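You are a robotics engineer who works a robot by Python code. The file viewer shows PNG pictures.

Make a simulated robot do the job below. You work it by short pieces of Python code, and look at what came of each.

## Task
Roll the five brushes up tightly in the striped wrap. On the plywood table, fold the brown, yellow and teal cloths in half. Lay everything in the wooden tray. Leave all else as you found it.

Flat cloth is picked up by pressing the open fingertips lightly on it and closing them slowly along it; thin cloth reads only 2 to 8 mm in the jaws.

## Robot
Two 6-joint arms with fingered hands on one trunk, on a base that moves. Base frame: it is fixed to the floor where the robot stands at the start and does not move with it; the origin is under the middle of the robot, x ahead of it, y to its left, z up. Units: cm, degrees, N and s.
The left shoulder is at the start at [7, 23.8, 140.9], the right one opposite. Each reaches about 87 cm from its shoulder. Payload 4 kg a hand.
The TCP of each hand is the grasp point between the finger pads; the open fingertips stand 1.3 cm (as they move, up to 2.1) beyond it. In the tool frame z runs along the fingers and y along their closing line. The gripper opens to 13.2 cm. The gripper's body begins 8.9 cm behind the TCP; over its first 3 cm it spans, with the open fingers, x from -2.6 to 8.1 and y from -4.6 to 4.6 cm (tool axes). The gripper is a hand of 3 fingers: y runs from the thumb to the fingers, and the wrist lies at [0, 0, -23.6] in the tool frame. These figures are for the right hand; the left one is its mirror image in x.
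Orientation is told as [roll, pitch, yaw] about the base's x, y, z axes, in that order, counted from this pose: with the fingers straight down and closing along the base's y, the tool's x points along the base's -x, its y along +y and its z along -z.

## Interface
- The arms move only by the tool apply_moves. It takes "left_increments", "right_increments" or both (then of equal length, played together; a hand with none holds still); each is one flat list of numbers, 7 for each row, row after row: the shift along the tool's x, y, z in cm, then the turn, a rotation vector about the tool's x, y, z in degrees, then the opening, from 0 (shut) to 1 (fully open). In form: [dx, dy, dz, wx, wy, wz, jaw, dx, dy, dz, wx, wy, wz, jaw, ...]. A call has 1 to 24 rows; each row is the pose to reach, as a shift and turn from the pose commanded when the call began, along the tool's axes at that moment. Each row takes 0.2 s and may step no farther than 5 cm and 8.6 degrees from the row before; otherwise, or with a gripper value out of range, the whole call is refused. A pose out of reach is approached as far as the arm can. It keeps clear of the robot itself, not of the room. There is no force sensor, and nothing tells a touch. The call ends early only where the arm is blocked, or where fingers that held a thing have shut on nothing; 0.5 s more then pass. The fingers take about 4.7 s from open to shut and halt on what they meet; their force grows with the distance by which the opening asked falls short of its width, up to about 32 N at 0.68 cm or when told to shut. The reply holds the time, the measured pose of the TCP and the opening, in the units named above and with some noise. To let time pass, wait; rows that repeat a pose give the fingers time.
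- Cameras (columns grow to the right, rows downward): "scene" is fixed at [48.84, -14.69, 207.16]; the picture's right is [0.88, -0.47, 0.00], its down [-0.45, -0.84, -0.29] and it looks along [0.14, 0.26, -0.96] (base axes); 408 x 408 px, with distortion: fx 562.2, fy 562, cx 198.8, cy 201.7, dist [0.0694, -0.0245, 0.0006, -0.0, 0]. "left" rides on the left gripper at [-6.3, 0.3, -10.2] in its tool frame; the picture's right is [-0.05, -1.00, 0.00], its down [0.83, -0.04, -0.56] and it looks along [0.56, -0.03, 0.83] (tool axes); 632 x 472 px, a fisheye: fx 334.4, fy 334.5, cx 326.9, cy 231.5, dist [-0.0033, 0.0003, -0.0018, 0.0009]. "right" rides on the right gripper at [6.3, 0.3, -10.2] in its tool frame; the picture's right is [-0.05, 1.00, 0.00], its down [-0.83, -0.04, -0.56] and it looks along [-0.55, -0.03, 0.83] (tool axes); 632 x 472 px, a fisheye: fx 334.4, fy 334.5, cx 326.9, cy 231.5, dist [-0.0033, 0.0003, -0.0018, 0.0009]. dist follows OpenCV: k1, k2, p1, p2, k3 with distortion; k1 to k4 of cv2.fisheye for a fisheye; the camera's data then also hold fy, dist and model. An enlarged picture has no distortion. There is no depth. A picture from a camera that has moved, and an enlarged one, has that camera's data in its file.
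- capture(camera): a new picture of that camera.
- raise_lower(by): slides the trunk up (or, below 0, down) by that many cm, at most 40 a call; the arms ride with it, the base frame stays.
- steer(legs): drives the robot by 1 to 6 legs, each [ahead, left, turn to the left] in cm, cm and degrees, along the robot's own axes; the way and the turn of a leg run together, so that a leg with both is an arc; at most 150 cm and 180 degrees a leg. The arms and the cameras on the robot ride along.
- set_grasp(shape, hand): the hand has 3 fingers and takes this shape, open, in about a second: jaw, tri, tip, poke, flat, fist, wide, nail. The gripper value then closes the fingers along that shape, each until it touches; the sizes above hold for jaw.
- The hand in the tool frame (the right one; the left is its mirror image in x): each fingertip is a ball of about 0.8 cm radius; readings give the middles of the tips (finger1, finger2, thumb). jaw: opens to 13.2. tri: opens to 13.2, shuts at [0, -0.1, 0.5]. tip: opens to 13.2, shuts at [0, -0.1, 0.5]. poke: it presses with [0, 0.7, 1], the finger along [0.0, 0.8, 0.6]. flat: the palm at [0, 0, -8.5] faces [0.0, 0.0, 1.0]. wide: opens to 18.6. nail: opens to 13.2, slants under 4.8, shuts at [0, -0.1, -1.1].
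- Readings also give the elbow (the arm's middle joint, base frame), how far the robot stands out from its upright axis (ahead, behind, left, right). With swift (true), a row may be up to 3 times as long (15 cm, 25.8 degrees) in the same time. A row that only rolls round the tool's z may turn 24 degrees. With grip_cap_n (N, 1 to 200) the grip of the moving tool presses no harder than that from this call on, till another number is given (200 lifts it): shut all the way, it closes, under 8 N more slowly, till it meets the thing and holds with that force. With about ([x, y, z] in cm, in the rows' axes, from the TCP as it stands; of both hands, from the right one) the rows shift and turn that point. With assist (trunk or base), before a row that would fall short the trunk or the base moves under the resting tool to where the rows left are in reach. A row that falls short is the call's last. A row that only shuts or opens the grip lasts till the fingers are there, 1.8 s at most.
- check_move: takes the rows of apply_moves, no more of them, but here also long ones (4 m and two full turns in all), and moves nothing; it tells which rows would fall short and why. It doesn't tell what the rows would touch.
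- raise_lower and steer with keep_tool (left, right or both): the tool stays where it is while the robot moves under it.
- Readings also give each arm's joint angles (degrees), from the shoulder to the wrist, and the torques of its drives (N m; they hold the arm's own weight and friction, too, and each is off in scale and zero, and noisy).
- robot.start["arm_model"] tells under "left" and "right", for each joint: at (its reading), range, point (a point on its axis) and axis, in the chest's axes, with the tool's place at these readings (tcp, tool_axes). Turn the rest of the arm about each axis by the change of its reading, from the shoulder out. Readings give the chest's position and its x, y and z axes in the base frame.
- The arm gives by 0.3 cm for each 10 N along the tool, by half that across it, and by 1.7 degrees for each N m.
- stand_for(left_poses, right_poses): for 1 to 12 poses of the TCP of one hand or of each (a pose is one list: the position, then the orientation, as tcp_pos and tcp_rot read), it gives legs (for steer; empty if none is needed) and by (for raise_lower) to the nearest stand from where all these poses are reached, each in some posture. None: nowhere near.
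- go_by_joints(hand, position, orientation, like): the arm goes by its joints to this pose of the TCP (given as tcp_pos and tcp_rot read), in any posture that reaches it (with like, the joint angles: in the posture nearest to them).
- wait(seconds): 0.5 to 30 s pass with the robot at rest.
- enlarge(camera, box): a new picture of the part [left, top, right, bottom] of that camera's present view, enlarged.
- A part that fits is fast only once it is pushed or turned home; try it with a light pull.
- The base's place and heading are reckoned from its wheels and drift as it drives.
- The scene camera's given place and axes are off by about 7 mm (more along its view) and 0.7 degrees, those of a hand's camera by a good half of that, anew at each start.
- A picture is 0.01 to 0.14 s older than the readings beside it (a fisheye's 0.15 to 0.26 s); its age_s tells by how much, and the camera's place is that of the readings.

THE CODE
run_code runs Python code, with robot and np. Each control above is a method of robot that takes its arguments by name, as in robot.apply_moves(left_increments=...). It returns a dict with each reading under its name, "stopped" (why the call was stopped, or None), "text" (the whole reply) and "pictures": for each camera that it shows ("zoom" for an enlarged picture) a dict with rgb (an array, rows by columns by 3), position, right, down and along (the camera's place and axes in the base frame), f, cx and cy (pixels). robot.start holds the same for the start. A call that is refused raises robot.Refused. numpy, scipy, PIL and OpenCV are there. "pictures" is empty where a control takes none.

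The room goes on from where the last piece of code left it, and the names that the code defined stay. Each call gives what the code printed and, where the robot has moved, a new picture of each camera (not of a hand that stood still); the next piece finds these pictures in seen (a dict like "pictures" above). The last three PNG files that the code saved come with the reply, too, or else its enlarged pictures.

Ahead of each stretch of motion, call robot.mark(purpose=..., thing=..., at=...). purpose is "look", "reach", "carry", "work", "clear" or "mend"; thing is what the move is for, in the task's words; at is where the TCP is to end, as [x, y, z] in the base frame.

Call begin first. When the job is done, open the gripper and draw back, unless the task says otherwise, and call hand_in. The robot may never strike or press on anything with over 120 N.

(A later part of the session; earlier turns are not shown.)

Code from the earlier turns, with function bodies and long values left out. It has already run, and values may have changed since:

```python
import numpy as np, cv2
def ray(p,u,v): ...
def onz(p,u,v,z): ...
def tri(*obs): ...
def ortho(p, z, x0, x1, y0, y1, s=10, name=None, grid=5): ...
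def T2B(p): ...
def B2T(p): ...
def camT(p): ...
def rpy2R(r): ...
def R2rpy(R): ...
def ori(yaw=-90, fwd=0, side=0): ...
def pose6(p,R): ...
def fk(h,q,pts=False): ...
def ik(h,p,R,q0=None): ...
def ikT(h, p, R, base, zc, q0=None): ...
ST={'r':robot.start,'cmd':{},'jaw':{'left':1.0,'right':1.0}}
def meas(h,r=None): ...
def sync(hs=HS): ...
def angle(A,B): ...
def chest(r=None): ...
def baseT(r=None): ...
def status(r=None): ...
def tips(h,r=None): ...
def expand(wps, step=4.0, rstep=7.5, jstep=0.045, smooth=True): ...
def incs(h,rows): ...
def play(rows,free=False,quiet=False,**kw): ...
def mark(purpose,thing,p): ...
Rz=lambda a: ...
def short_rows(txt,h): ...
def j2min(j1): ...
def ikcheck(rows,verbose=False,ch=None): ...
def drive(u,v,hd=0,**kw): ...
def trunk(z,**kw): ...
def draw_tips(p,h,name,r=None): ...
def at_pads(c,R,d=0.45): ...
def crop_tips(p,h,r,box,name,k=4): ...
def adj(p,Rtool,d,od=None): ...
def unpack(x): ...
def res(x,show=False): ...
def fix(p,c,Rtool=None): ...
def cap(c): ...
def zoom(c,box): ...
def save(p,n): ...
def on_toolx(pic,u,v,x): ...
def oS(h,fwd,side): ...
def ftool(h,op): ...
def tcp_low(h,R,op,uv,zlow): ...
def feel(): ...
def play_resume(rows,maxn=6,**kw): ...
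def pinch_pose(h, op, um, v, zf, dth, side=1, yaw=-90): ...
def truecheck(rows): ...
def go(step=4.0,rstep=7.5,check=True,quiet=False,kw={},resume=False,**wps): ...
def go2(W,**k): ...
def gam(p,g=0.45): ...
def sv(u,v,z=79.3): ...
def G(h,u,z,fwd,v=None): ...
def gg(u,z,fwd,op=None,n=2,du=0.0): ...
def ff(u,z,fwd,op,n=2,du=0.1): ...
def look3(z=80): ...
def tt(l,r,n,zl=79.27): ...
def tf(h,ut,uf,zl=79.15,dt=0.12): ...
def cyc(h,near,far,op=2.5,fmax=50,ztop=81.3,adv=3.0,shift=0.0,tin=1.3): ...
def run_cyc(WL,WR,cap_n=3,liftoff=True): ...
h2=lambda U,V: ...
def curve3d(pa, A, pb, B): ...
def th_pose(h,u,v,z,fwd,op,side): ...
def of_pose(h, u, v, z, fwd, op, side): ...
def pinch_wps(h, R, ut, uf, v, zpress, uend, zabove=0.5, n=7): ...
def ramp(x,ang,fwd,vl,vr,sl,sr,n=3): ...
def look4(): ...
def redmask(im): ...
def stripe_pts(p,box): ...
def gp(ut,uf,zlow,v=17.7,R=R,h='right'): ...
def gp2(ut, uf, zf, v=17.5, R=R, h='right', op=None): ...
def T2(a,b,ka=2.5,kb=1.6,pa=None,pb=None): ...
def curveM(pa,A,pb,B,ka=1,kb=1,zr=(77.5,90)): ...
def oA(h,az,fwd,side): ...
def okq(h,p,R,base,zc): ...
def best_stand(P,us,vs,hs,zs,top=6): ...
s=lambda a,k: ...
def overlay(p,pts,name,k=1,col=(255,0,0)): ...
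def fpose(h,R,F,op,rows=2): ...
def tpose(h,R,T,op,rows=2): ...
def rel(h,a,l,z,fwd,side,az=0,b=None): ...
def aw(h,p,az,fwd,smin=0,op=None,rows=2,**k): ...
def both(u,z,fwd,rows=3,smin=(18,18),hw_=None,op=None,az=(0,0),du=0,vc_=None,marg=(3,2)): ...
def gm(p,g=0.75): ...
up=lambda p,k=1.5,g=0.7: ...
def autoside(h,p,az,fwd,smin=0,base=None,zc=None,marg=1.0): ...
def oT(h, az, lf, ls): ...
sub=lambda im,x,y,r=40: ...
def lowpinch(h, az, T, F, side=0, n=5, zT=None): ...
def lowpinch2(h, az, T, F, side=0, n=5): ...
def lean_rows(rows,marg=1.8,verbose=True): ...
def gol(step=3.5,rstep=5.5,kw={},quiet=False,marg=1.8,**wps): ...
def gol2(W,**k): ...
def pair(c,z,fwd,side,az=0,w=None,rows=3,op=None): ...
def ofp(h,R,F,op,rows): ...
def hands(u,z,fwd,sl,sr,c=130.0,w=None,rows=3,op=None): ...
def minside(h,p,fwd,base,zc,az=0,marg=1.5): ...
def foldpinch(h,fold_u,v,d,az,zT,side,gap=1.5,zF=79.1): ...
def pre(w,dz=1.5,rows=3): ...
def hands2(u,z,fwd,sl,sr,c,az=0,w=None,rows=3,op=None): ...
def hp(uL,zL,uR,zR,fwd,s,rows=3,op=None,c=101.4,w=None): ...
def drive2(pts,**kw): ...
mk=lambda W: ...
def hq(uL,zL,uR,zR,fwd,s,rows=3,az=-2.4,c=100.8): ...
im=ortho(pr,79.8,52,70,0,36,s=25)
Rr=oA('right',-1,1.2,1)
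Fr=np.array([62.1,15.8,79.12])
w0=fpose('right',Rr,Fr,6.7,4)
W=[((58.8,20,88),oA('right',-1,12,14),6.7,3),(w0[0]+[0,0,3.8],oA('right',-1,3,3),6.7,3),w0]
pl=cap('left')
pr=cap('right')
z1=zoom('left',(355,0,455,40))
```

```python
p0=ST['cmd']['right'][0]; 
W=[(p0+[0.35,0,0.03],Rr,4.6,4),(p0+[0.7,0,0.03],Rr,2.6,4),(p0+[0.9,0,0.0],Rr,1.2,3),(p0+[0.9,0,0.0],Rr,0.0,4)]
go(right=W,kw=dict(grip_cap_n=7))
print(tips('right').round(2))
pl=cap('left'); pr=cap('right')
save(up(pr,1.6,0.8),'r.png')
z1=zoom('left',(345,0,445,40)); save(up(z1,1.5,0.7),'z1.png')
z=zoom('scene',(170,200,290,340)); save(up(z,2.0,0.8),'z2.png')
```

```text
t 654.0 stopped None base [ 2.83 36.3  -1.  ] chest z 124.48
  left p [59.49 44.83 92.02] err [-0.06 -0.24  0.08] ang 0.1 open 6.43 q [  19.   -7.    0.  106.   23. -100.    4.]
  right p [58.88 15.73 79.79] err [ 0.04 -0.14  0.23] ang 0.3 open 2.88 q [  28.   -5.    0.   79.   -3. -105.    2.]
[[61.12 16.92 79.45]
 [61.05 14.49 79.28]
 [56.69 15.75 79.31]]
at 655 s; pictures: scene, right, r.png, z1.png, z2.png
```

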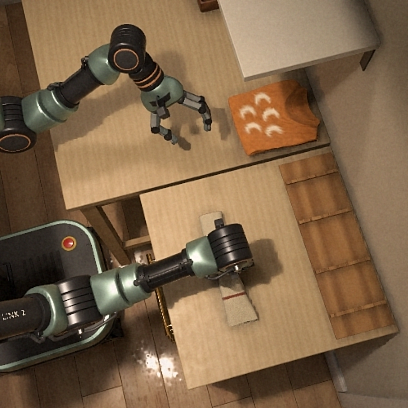

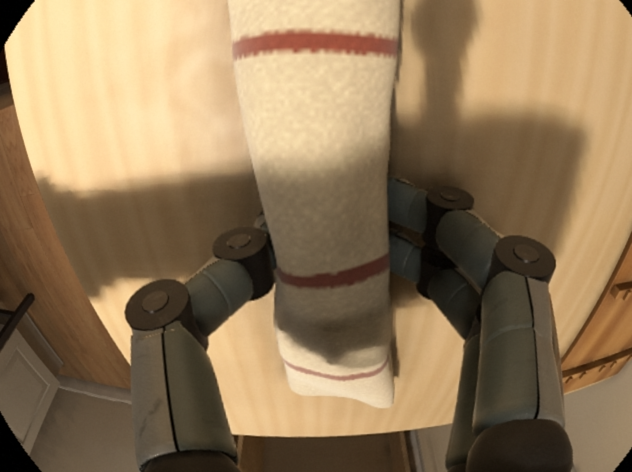

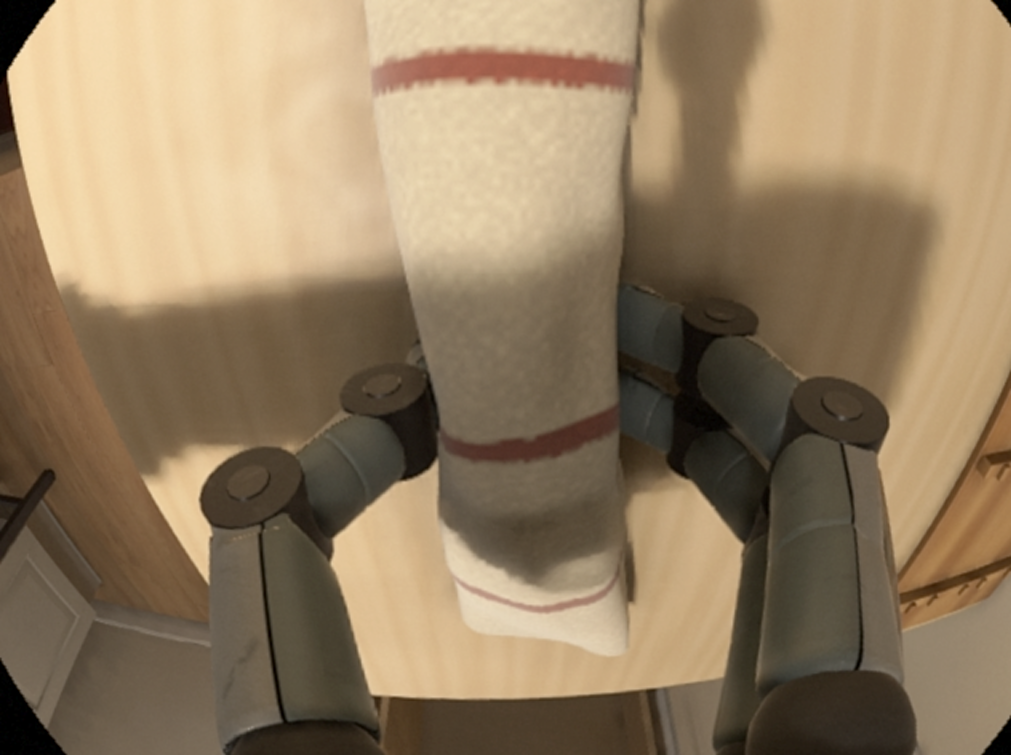

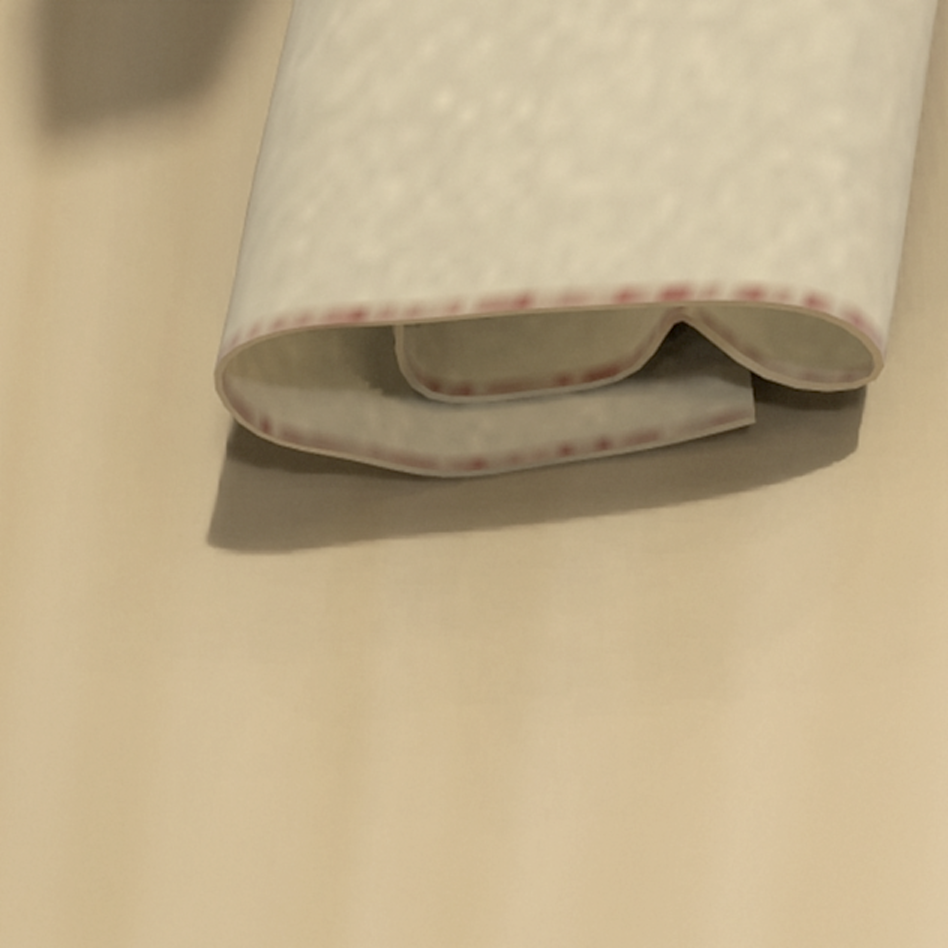

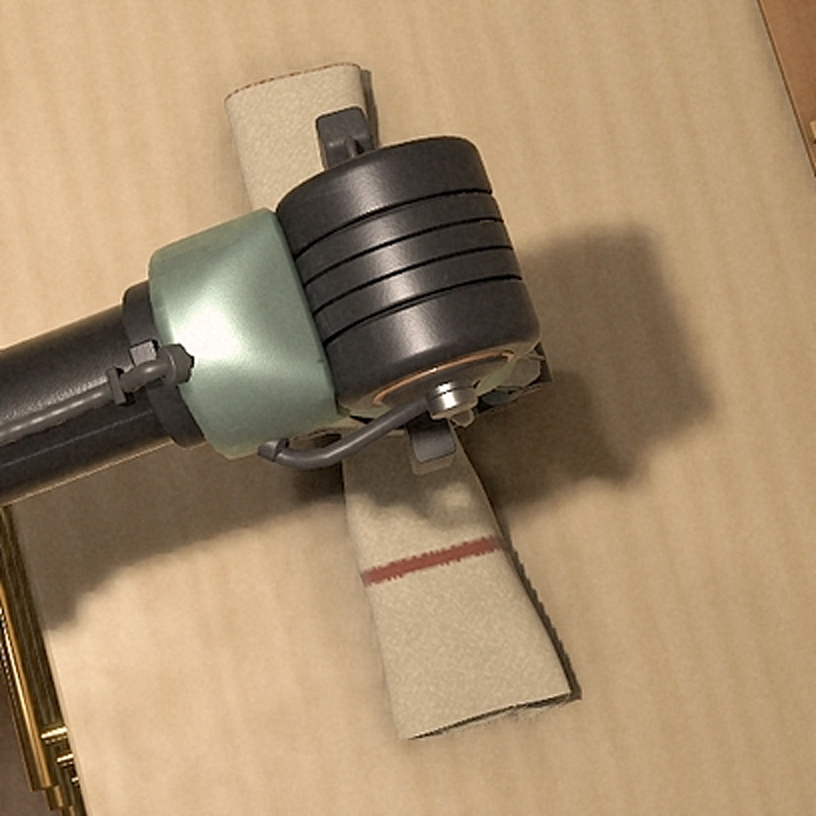

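```python
mark('carry','striped wrap',(78.5,100.6,83.5))
p1=ST['cmd']['right'][0]
go(right=[(p1+[0,0,0.6],Rr,0.0,6),(p1+[0,0,1.1],Rr,0.0,6),(p1+[0,0,1.8],Rr,0.0,5)],kw=dict(grip_cap_n=7))
print(tips('right').round(2))
pl=cap('left'); pr=cap('right')
save(up(pr,1.6,0.8),'r.png')
z1=zoom('left',(345,0,445,40)); save(up(z1,1.5,0.7),'z1.png')
z=zoom('scene',(170,200,290,340)); save(up(z,2.0,0.8),'z2.png')
```

```text
t 658.5 stopped None base [ 2.83 36.3  -1.  ] chest z 124.48
  left p [59.53 44.81 91.99] err [-0.01 -0.26  0.05] ang 0.1 open 6.43 q [  19.   -7.    0.  106.   23. -100.    4.]
  right p [58.93 15.75 81.28] err [ 0.09 -0.12 -0.08] ang 0.3 open 1.68 q [  28.   -5.    0.   81.   -4. -107.    2.]
[[60.38 16.87 80.89]
 [60.29 14.52 80.88]
 [57.56 15.79 80.91]]
at 659 s; pictures: scene, right, r.png, z1.png, z2.png
```

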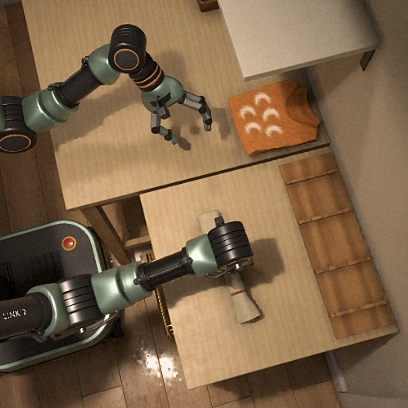

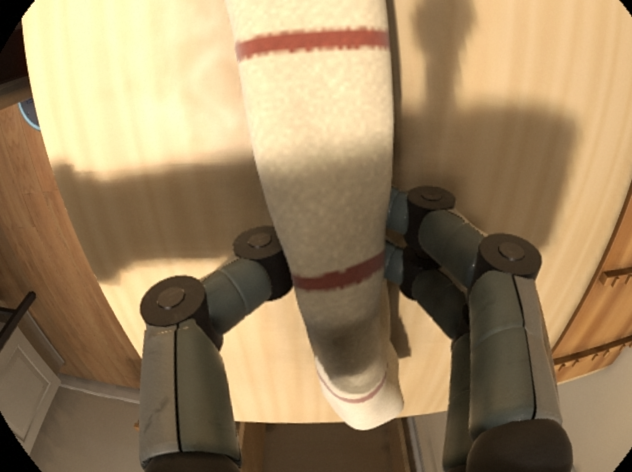

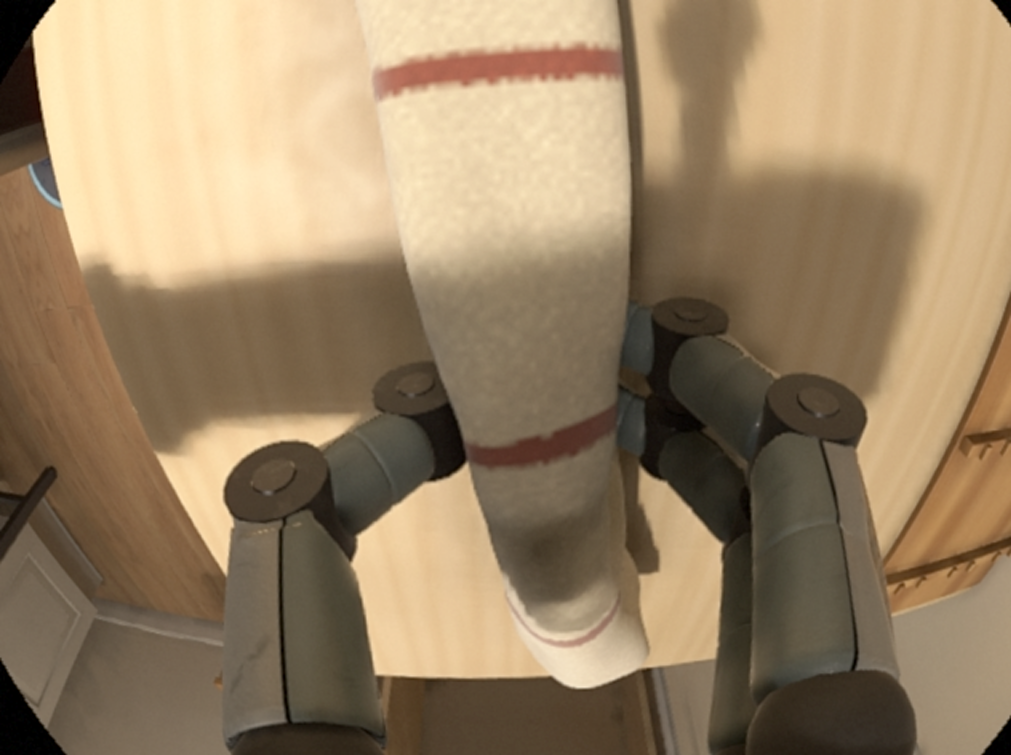

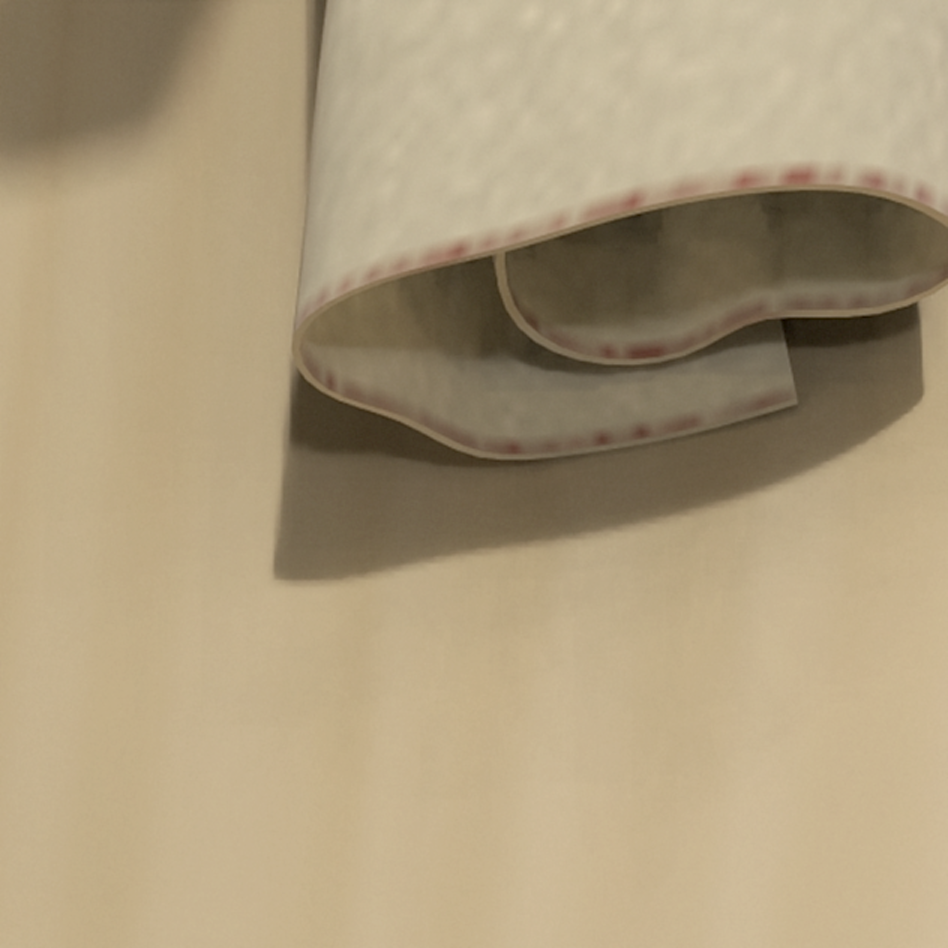

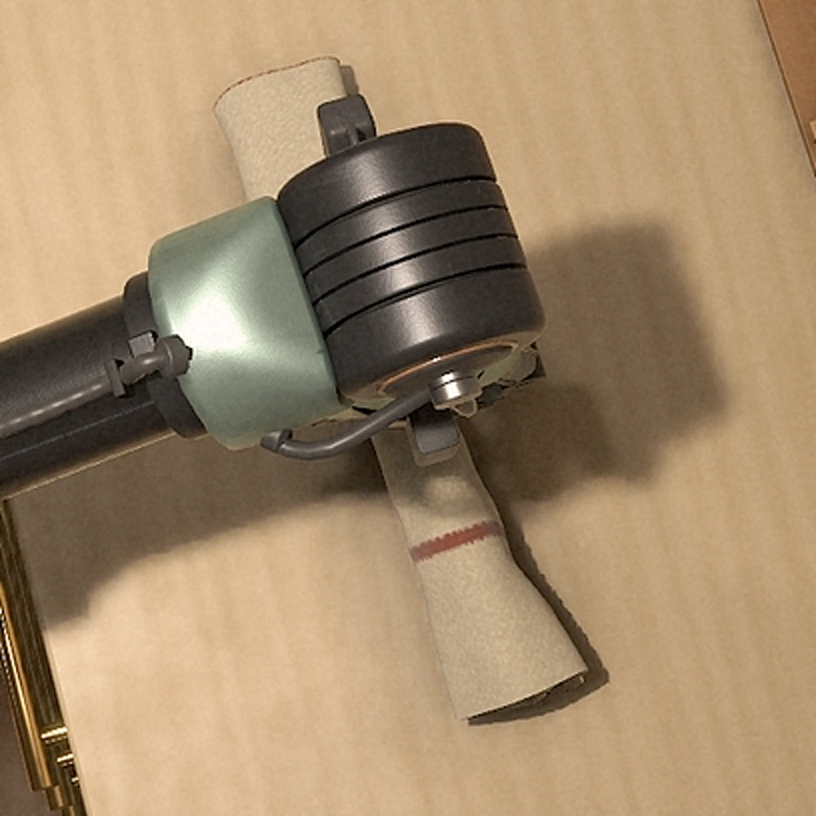

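```python
go(right=[(p1+[0,0,3.2],Rr,0.0,5),(p1+[0,0,5.5],Rr,0.0,5)],kw=dict(grip_cap_n=7))
print(tips('right').round(2))
pl=cap('left'); pr=cap('right')
save(up(pr,1.6,0.8),'r.png')
z1=zoom('left',(340,0,470,30)); save(up(z1,1.5,0.7),'z1.png')
z=zoom('scene',(165,190,295,340)); save(up(z,2.0,0.8),'z2.png')
```

```text
t 662.6 stopped None base [ 2.83 36.3  -1.  ] chest z 124.48
  left p [59.53 44.81 91.99] err [-0.01 -0.26  0.05] ang 0.1 open 6.43 q [  19.   -7.    0.  106.   23. -100.    4.]
  right p [58.86 15.68 85.  ] err [ 0.02 -0.18 -0.06] ang 0.3 open 1.68 q [  30.   -5.    0.   85.   -4. -113.    1.]
[[60.31 16.81 84.61]
 [60.22 14.45 84.6 ]
 [57.5  15.73 84.63]]
at 663 s; pictures: scene, right, r.png, z1.png, z2.png
```

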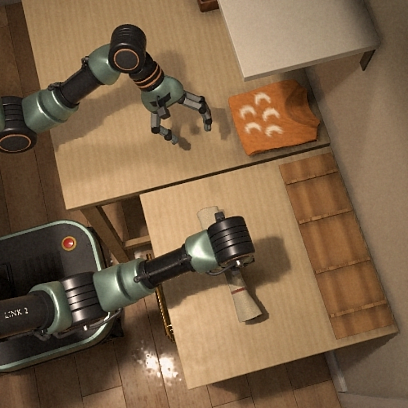

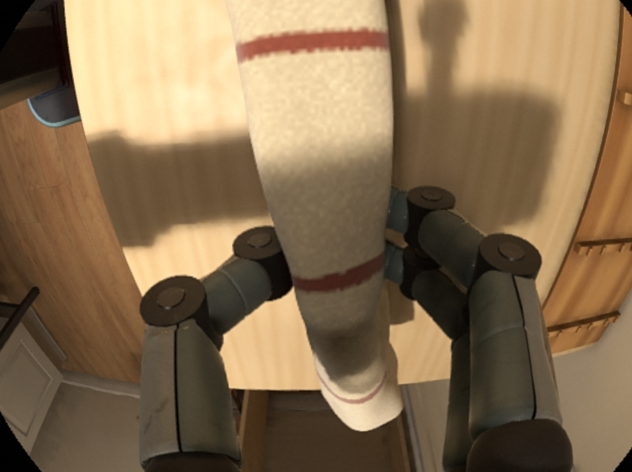

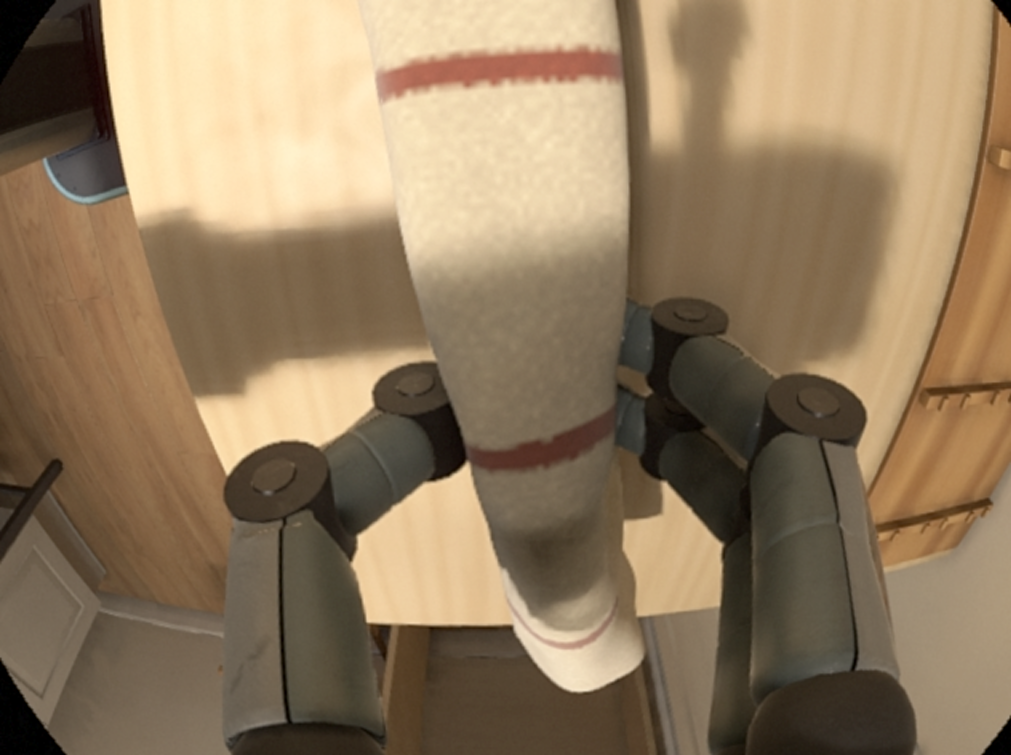

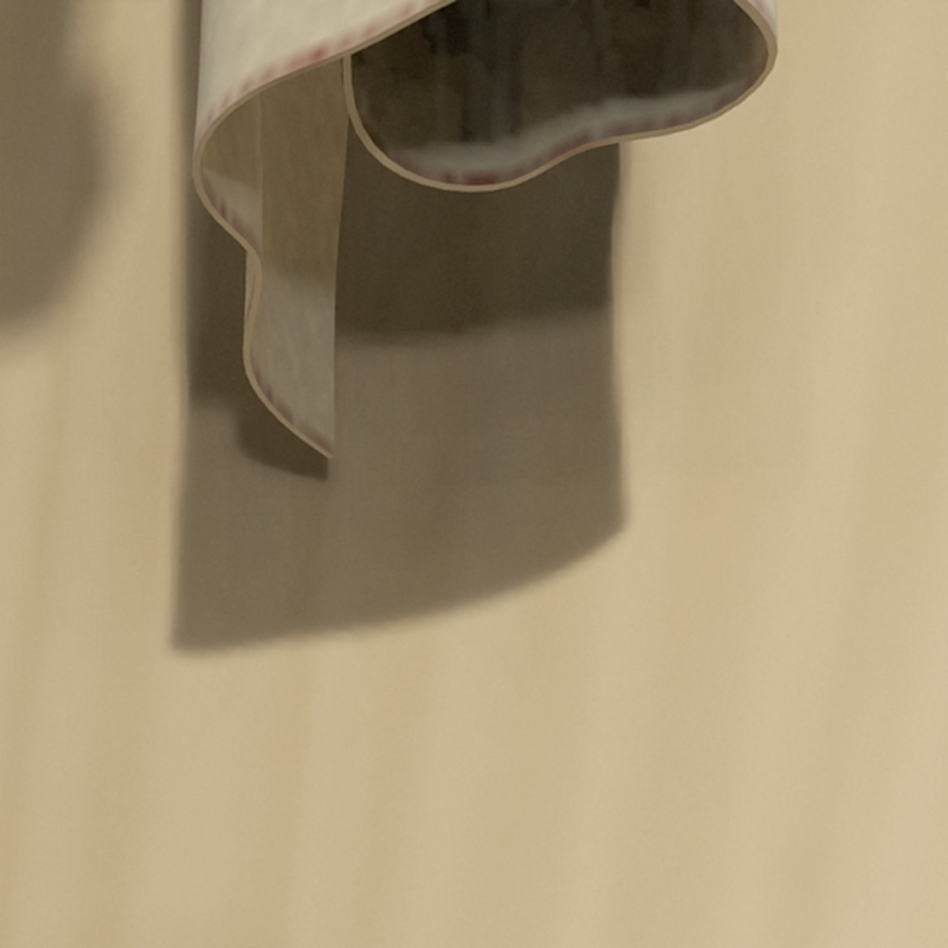

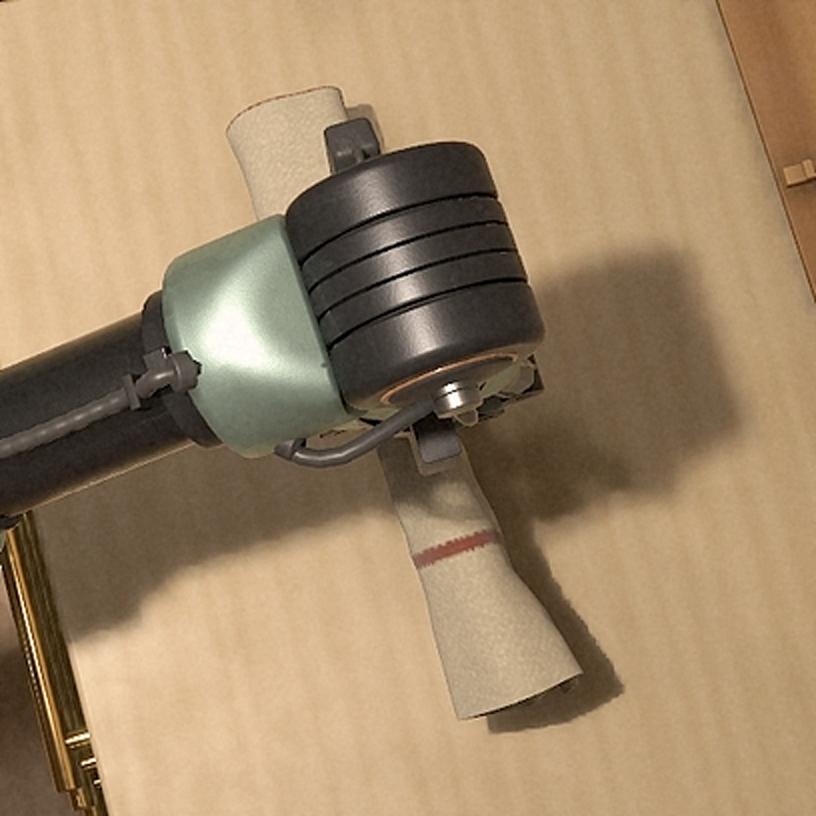

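```python
W=[((58.9,16.0,89.5),oA('right',-5,14,1),0.0,8)]
print(okq('right',np.array(W[0][0]),W[0][1],tuple(baseT()),124.5))
go(right=W,kw=dict(grip_cap_n=7))
pl=cap('left'); pr=cap('right')
save(up(pr,1.6,0.8),'r.png')
z1=zoom('left',(320,0,470,30)); save(up(z1,1.5,0.7),'z1.png')
z=zoom('scene',(165,180,305,340)); save(up(z,2.0,0.8),'z2.png')
```

```text
(np.float64(2.2500403743299167), array([  25.,   -9.,    0.,  100.,   -9., -110.,    2.]), array([25., 17., 97.]))
t 664.8 stopped None base [ 2.83 36.3  -1.  ] chest z 124.48
  left p [59.52 44.82 92.  ] err [-0.02 -0.25  0.06] ang 0.1 open 6.43 q [  19.   -7.    0.  106.   23. -100.    4.]
  right p [58.91 15.85 89.51] err [ 0.01 -0.15  0.01] ang 0.4 open 1.66 q [  24.   -8.    0.  101.   -8. -111.    3.]
at 666 s; pictures: scene, right, r.png, z1.png, z2.png
```

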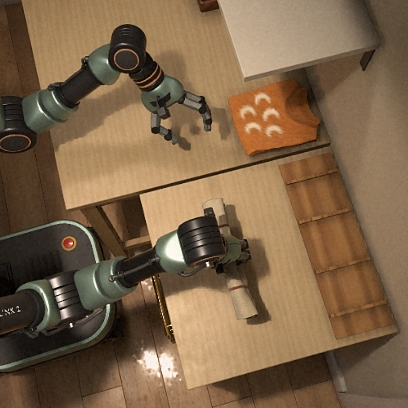

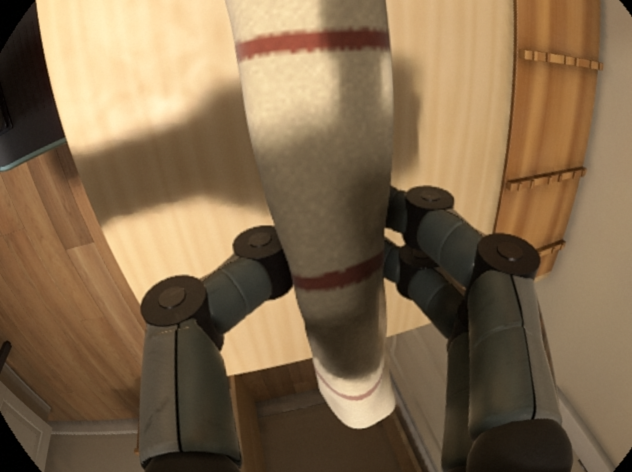

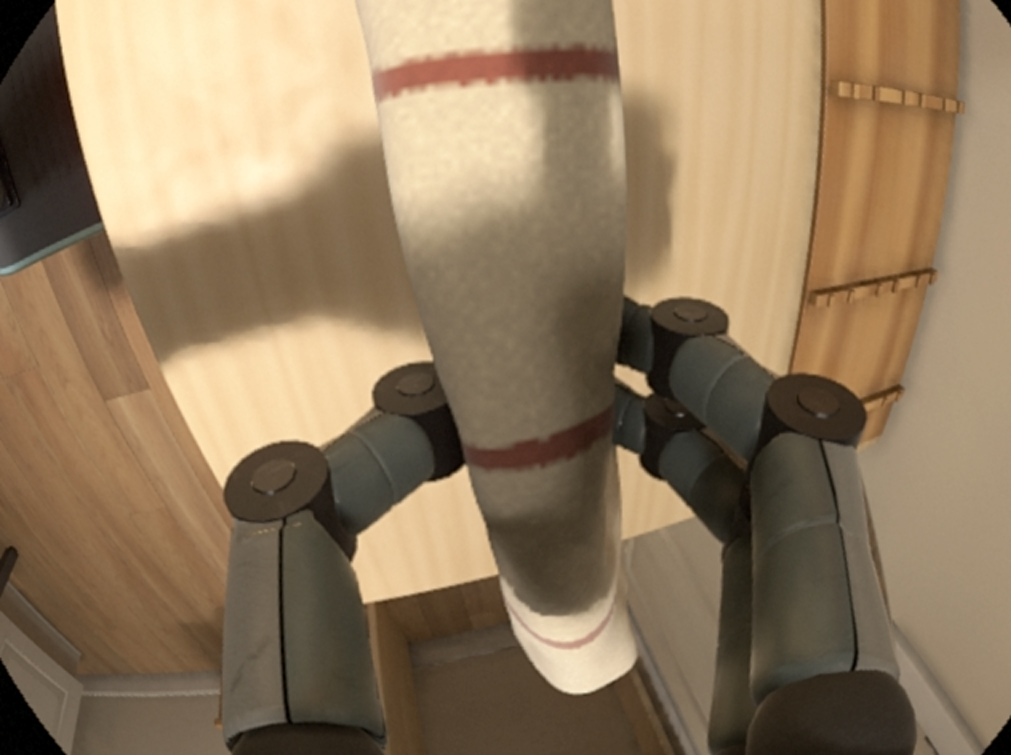

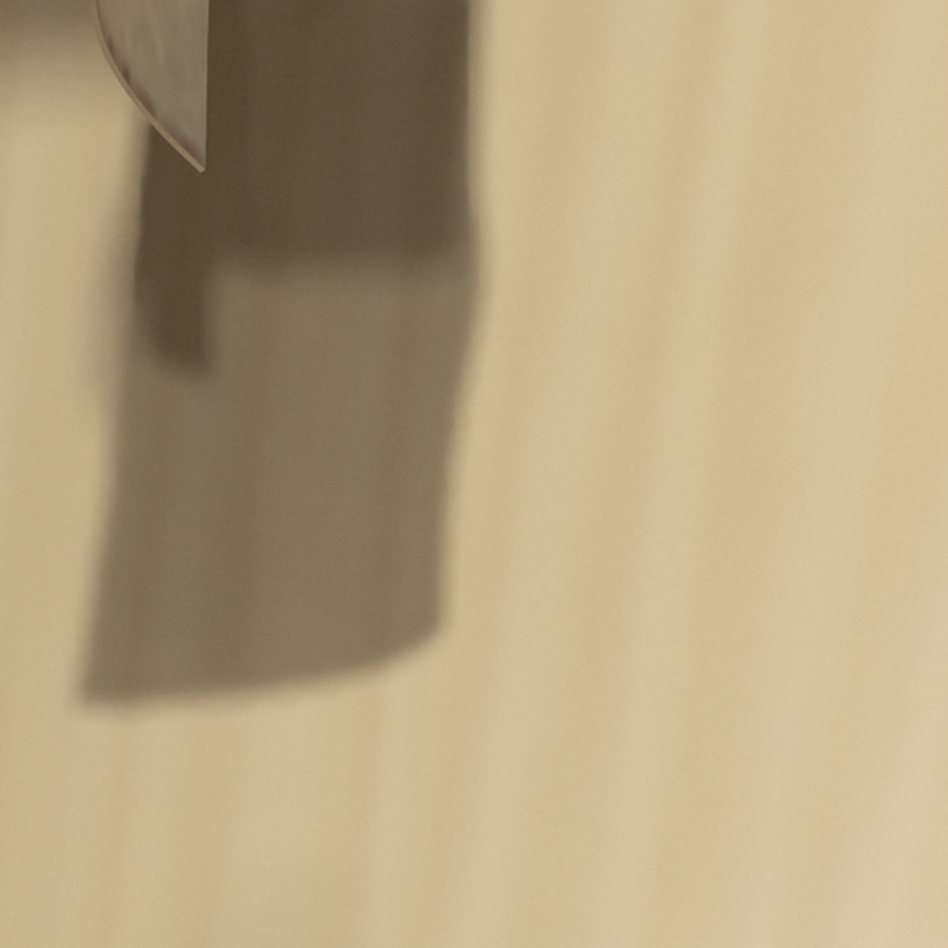

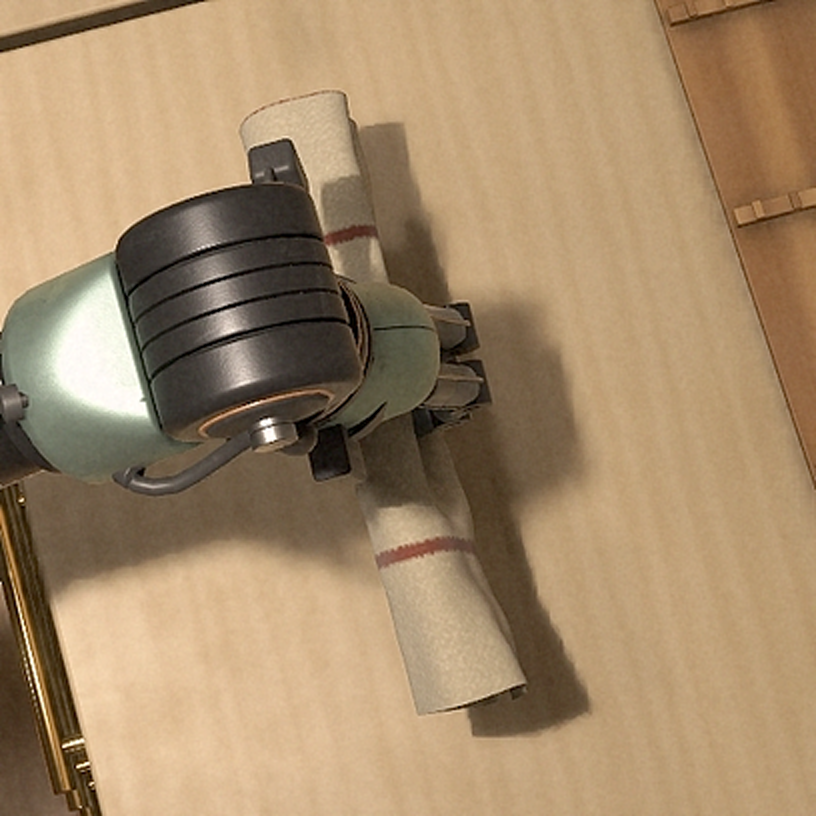

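```python
def drive3(start,pts,**kw):
    b=np.array(start,float); legs=[]
    for (u,v,hd) in pts:
        d=np.array([u-b[0],v-b[1],0]); dl=hd-b[2]
        loc=Rz(-(b[2]+dl/2))@d/np.sinc(np.radians(dl/2)/np.pi)
        legs.append([float(loc[0]),float(loc[1]),float(dl)]); b=np.array([u,v,hd],float)
    print(legs)
    r=robot.steer(legs=legs,**kw); ST['r']=r; sync(); status(); return r
drive3((5.6,36.5,0.8),[(4.3,72,0),(12.0,121,-1.5)])
pl=cap('left'); pr=cap('right')
save(up(pl,1.5,0.7),'l.png'); save(up(pr,1.5,0.7),'r.png')
im1=ortho(pl,82,62,99,80,124,s=15); im2=ortho(pr,82,62,99,80,124,s=15)
save(gm(np.hstack([im1,im2]),0.6),'o.png')
```

```text
[[-1.052142126007075, 35.50849896792159, -0.8], [7.05815170346838, 49.09799405978819, -1.5]]
t 695.0 stopped None base [ 10.55 121.72  -3.1 ] chest z 124.48
  left p [ 67.86 127.95  91.92] err [0. 0. 0.] ang 0.0 open 6.43 q [  19.   -7.    0.  106.   23. -100.    4.]
  right p [65.93 99.02 89.5 ] err [0. 0. 0.] ang 0.0 open 1.34 q [  24.   -8.    0.  101.   -8. -111.    3.]
at 695 s; pictures: scene, right, left, l.png, r.png, o.png
```

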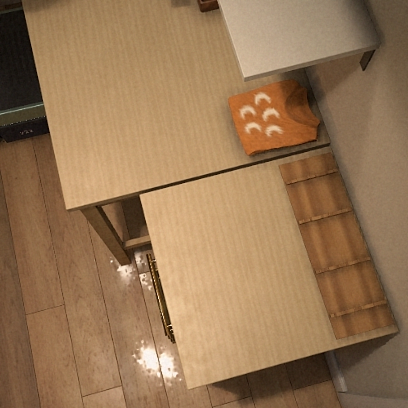

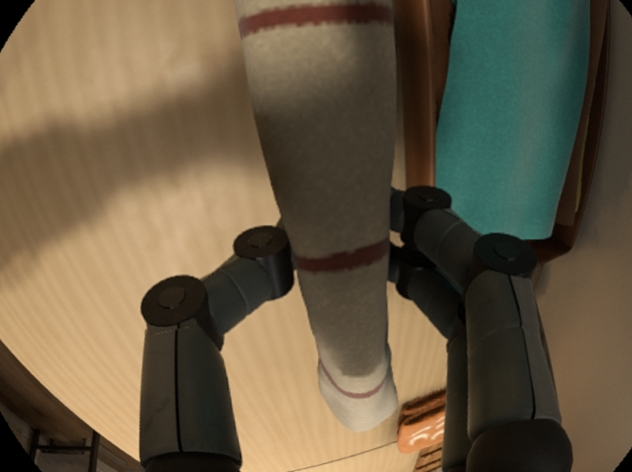

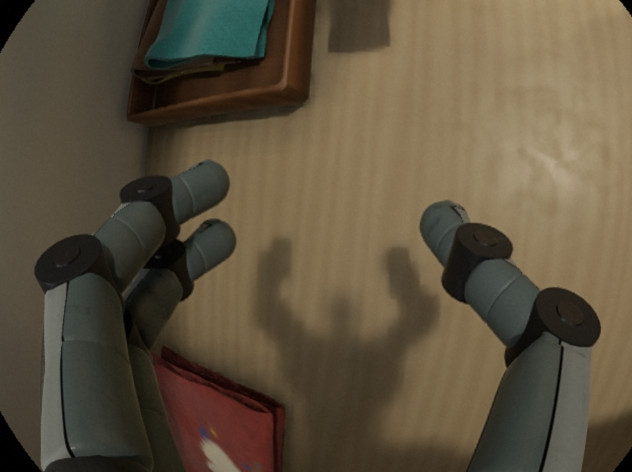

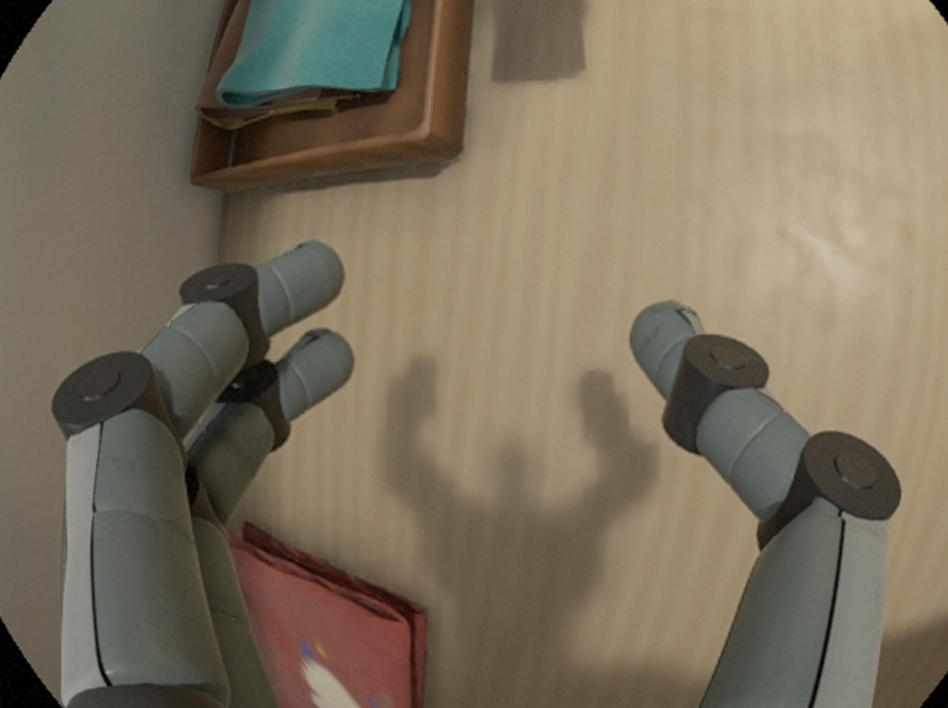

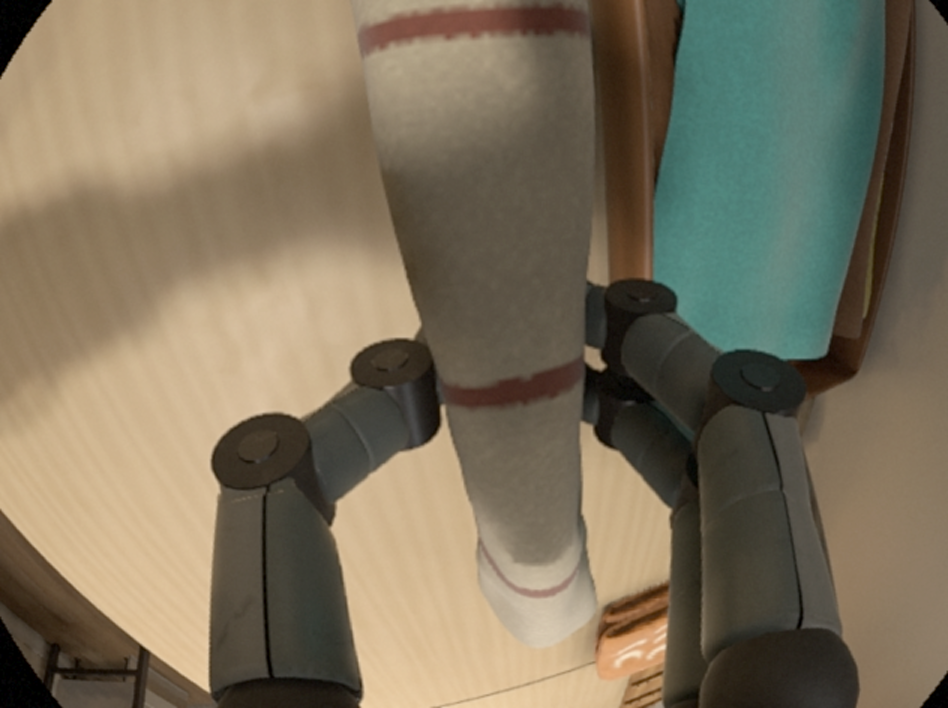

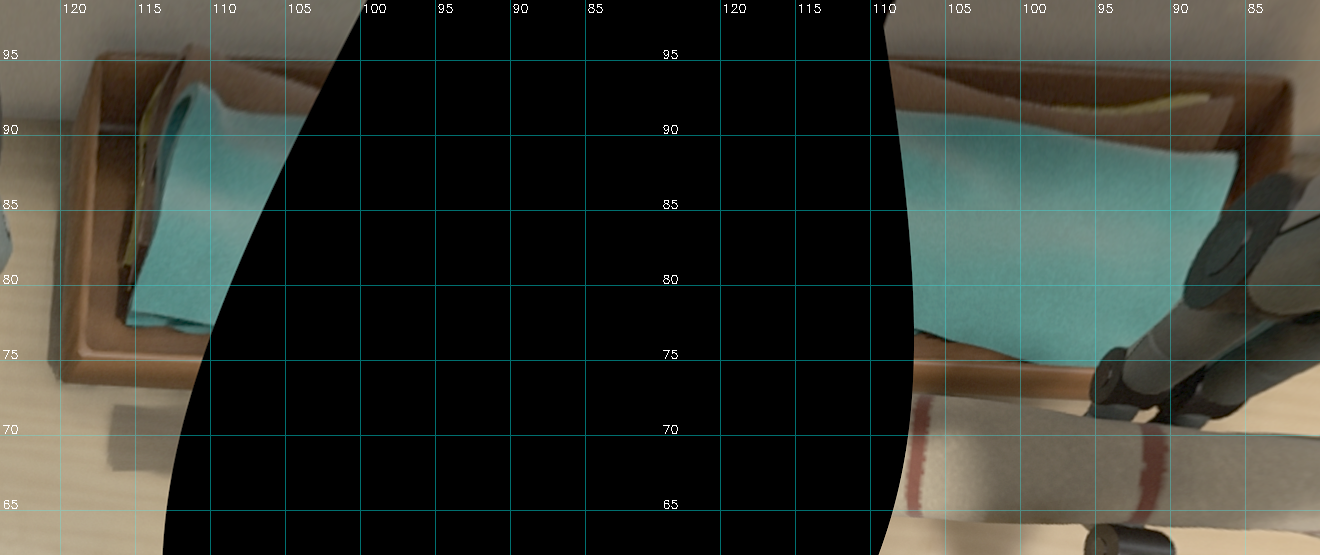

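```python
from scipy.optimize import least_squares
px=[(315,15),(343,260),(360,397),(362,431)]
rs=[ray(pr,*q) for q in px]; o=rs[0][0]; print('cam',o.round(2),'tcp',meas('right')[0].round(2))
# chain with 6.5 cm links, for several heights of the middle stripe
for zm in (91.0,91.5,92.0,92.5):
    P1=o+rs[1][1]*(zm-o[2])/rs[1][1][2]; out=[P1]
    def nxt(P,d,L=6.5):
        w=o-P; bq=2*d@w; cq=w@w-L*L; D=bq*bq-4*cq
        return [o+d*t for t in ((-bq-np.sqrt(max(D,0)))/2,(-bq+np.sqrt(max(D,0)))/2)]
    P0=nxt(P1,rs[0][1]); P2=nxt(P1,rs[2][1])[1]; P3=nxt(P2,rs[3][1])[1]
    print(zm,'L stripe',[q.round(1).tolist() for q in P0],'mid',P1.round(1),'R stripe',P2.round(1),'end',P3.round(1))
b=tuple(baseT())
for p,f,sd in (((70,100,87.8),20,7),((74.5,100,87),20,7),((78,100,85.8),16,7),((79,100,84),10,6),((78.3,100,82.8),5,5)):
    R=oA('right',-7,f,sd); w=np.array(p)-23.6*R[:,2]
    print(p,f,okq('right',np.array(p),R,b,124.5),'wrist',w.round(1))
```

```text
cam [ 64.34 105.93  99.73] tcp [65.93 99.02 89.5 ]
91.0 L stripe [[66.2, 106.4, 91.5], [66.2, 106.4, 91.5]] mid [65.8 98.7 91. ] R stripe [65.1 92.5 92.9] end [64.8 86.1 91.9]
91.5 L stripe [[66.1, 106.3, 92.0], [66.1, 106.3, 92.0]] mid [65.7 99.1 91.5] R stripe [65.1 92.8 93. ] end [64.8 86.4 92.1]
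92.0 L stripe [[66.0, 106.3, 92.4], [66.0, 106.3, 92.4]] mid [65.6 99.5 92. ] R stripe [65.  93.2 93.2] end [64.8 86.8 92.2]
92.5 L stripe [[65.6, 106.2, 94.2], [66.2, 106.4, 91.6]] mid [65.6 99.9 92.5] R stripe [65.  93.5 93.4] end [64.8 87.1 92.3]
(70, 100, 87.8) 20 (np.float64(5.916116356139225), array([ 25.,  -5.,   0.,  94.,   0., -99.,   4.]), array([ 33., 100.,  97.])) wrist [ 61.7  98.1 109.8]
(74.5, 100, 87) 20 (np.float64(9.032335574458173), array([ 32.,  -5.,   0.,  81.,   1., -93.,   5.]), array([36., 99., 99.])) wrist [ 66.2  98.1 109. ]
(78, 100, 85.8) 16 (np.float64(12.484082041800562), array([ 42.,  -4.,   0.,  63.,   2., -89.,   5.]), array([ 40.,  98., 103.])) wrist [ 71.2  97.9 108.3]
(79, 100, 84) 10 (np.float64(14.38569578737469), array([ 51.,  -4.,   0.,  46.,   2., -86.,   6.]), array([ 43.,  98., 107.])) wrist [ 74.7  98.  107.1]
(78.3, 100, 82.8) 5 (np.float64(15.395494023714758), array([ 56.,  -4.,   0.,  35.,   2., -85.,   7.]), array([ 44.,  98., 109.])) wrist [ 76.   98.2 106.2]
at 695 s; pictures: none, as the robot has not moved
```

```python
def rw(u,z,f,sd=5,az=-6,rows=4,v=99.7): return ((u,v,z),oA('right',az,f,sd),0.0,rows)
W=[rw(69.5,87.0,14,5,rows=5),rw(73.5,86.0,14,5,rows=5),rw(78.8,85.8,14,5,rows=6)]
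mark('carry','striped wrap',(77.8,99.7,82.3))
gol(right=W,kw=dict(grip_cap_n=7))
pl=cap('left'); pr=cap('right')
save(up(pr,1.5,0.6),'r.png')
z1=zoom('left',(200,0,340,110)); save(up(z1,1.6,0.55),'z1.png')
```

```text
t 698.9 stopped None base [ 10.8  121.06  -3.4 ] chest z 124.48
  left p [ 67.8  127.53  91.98] err [-0.06 -0.42  0.06] ang 0.2 open 6.43 q [  19.   -7.    0.  106.   23. -100.    4.]
  right p [78.75 99.35 85.72] err [-0.05 -0.35 -0.08] ang 0.4 open 1.34 q [ 45.  -4.   0.  60.   1. -90.   5.]
at 699 s; pictures: scene, right, left, r.png, z1.png
```

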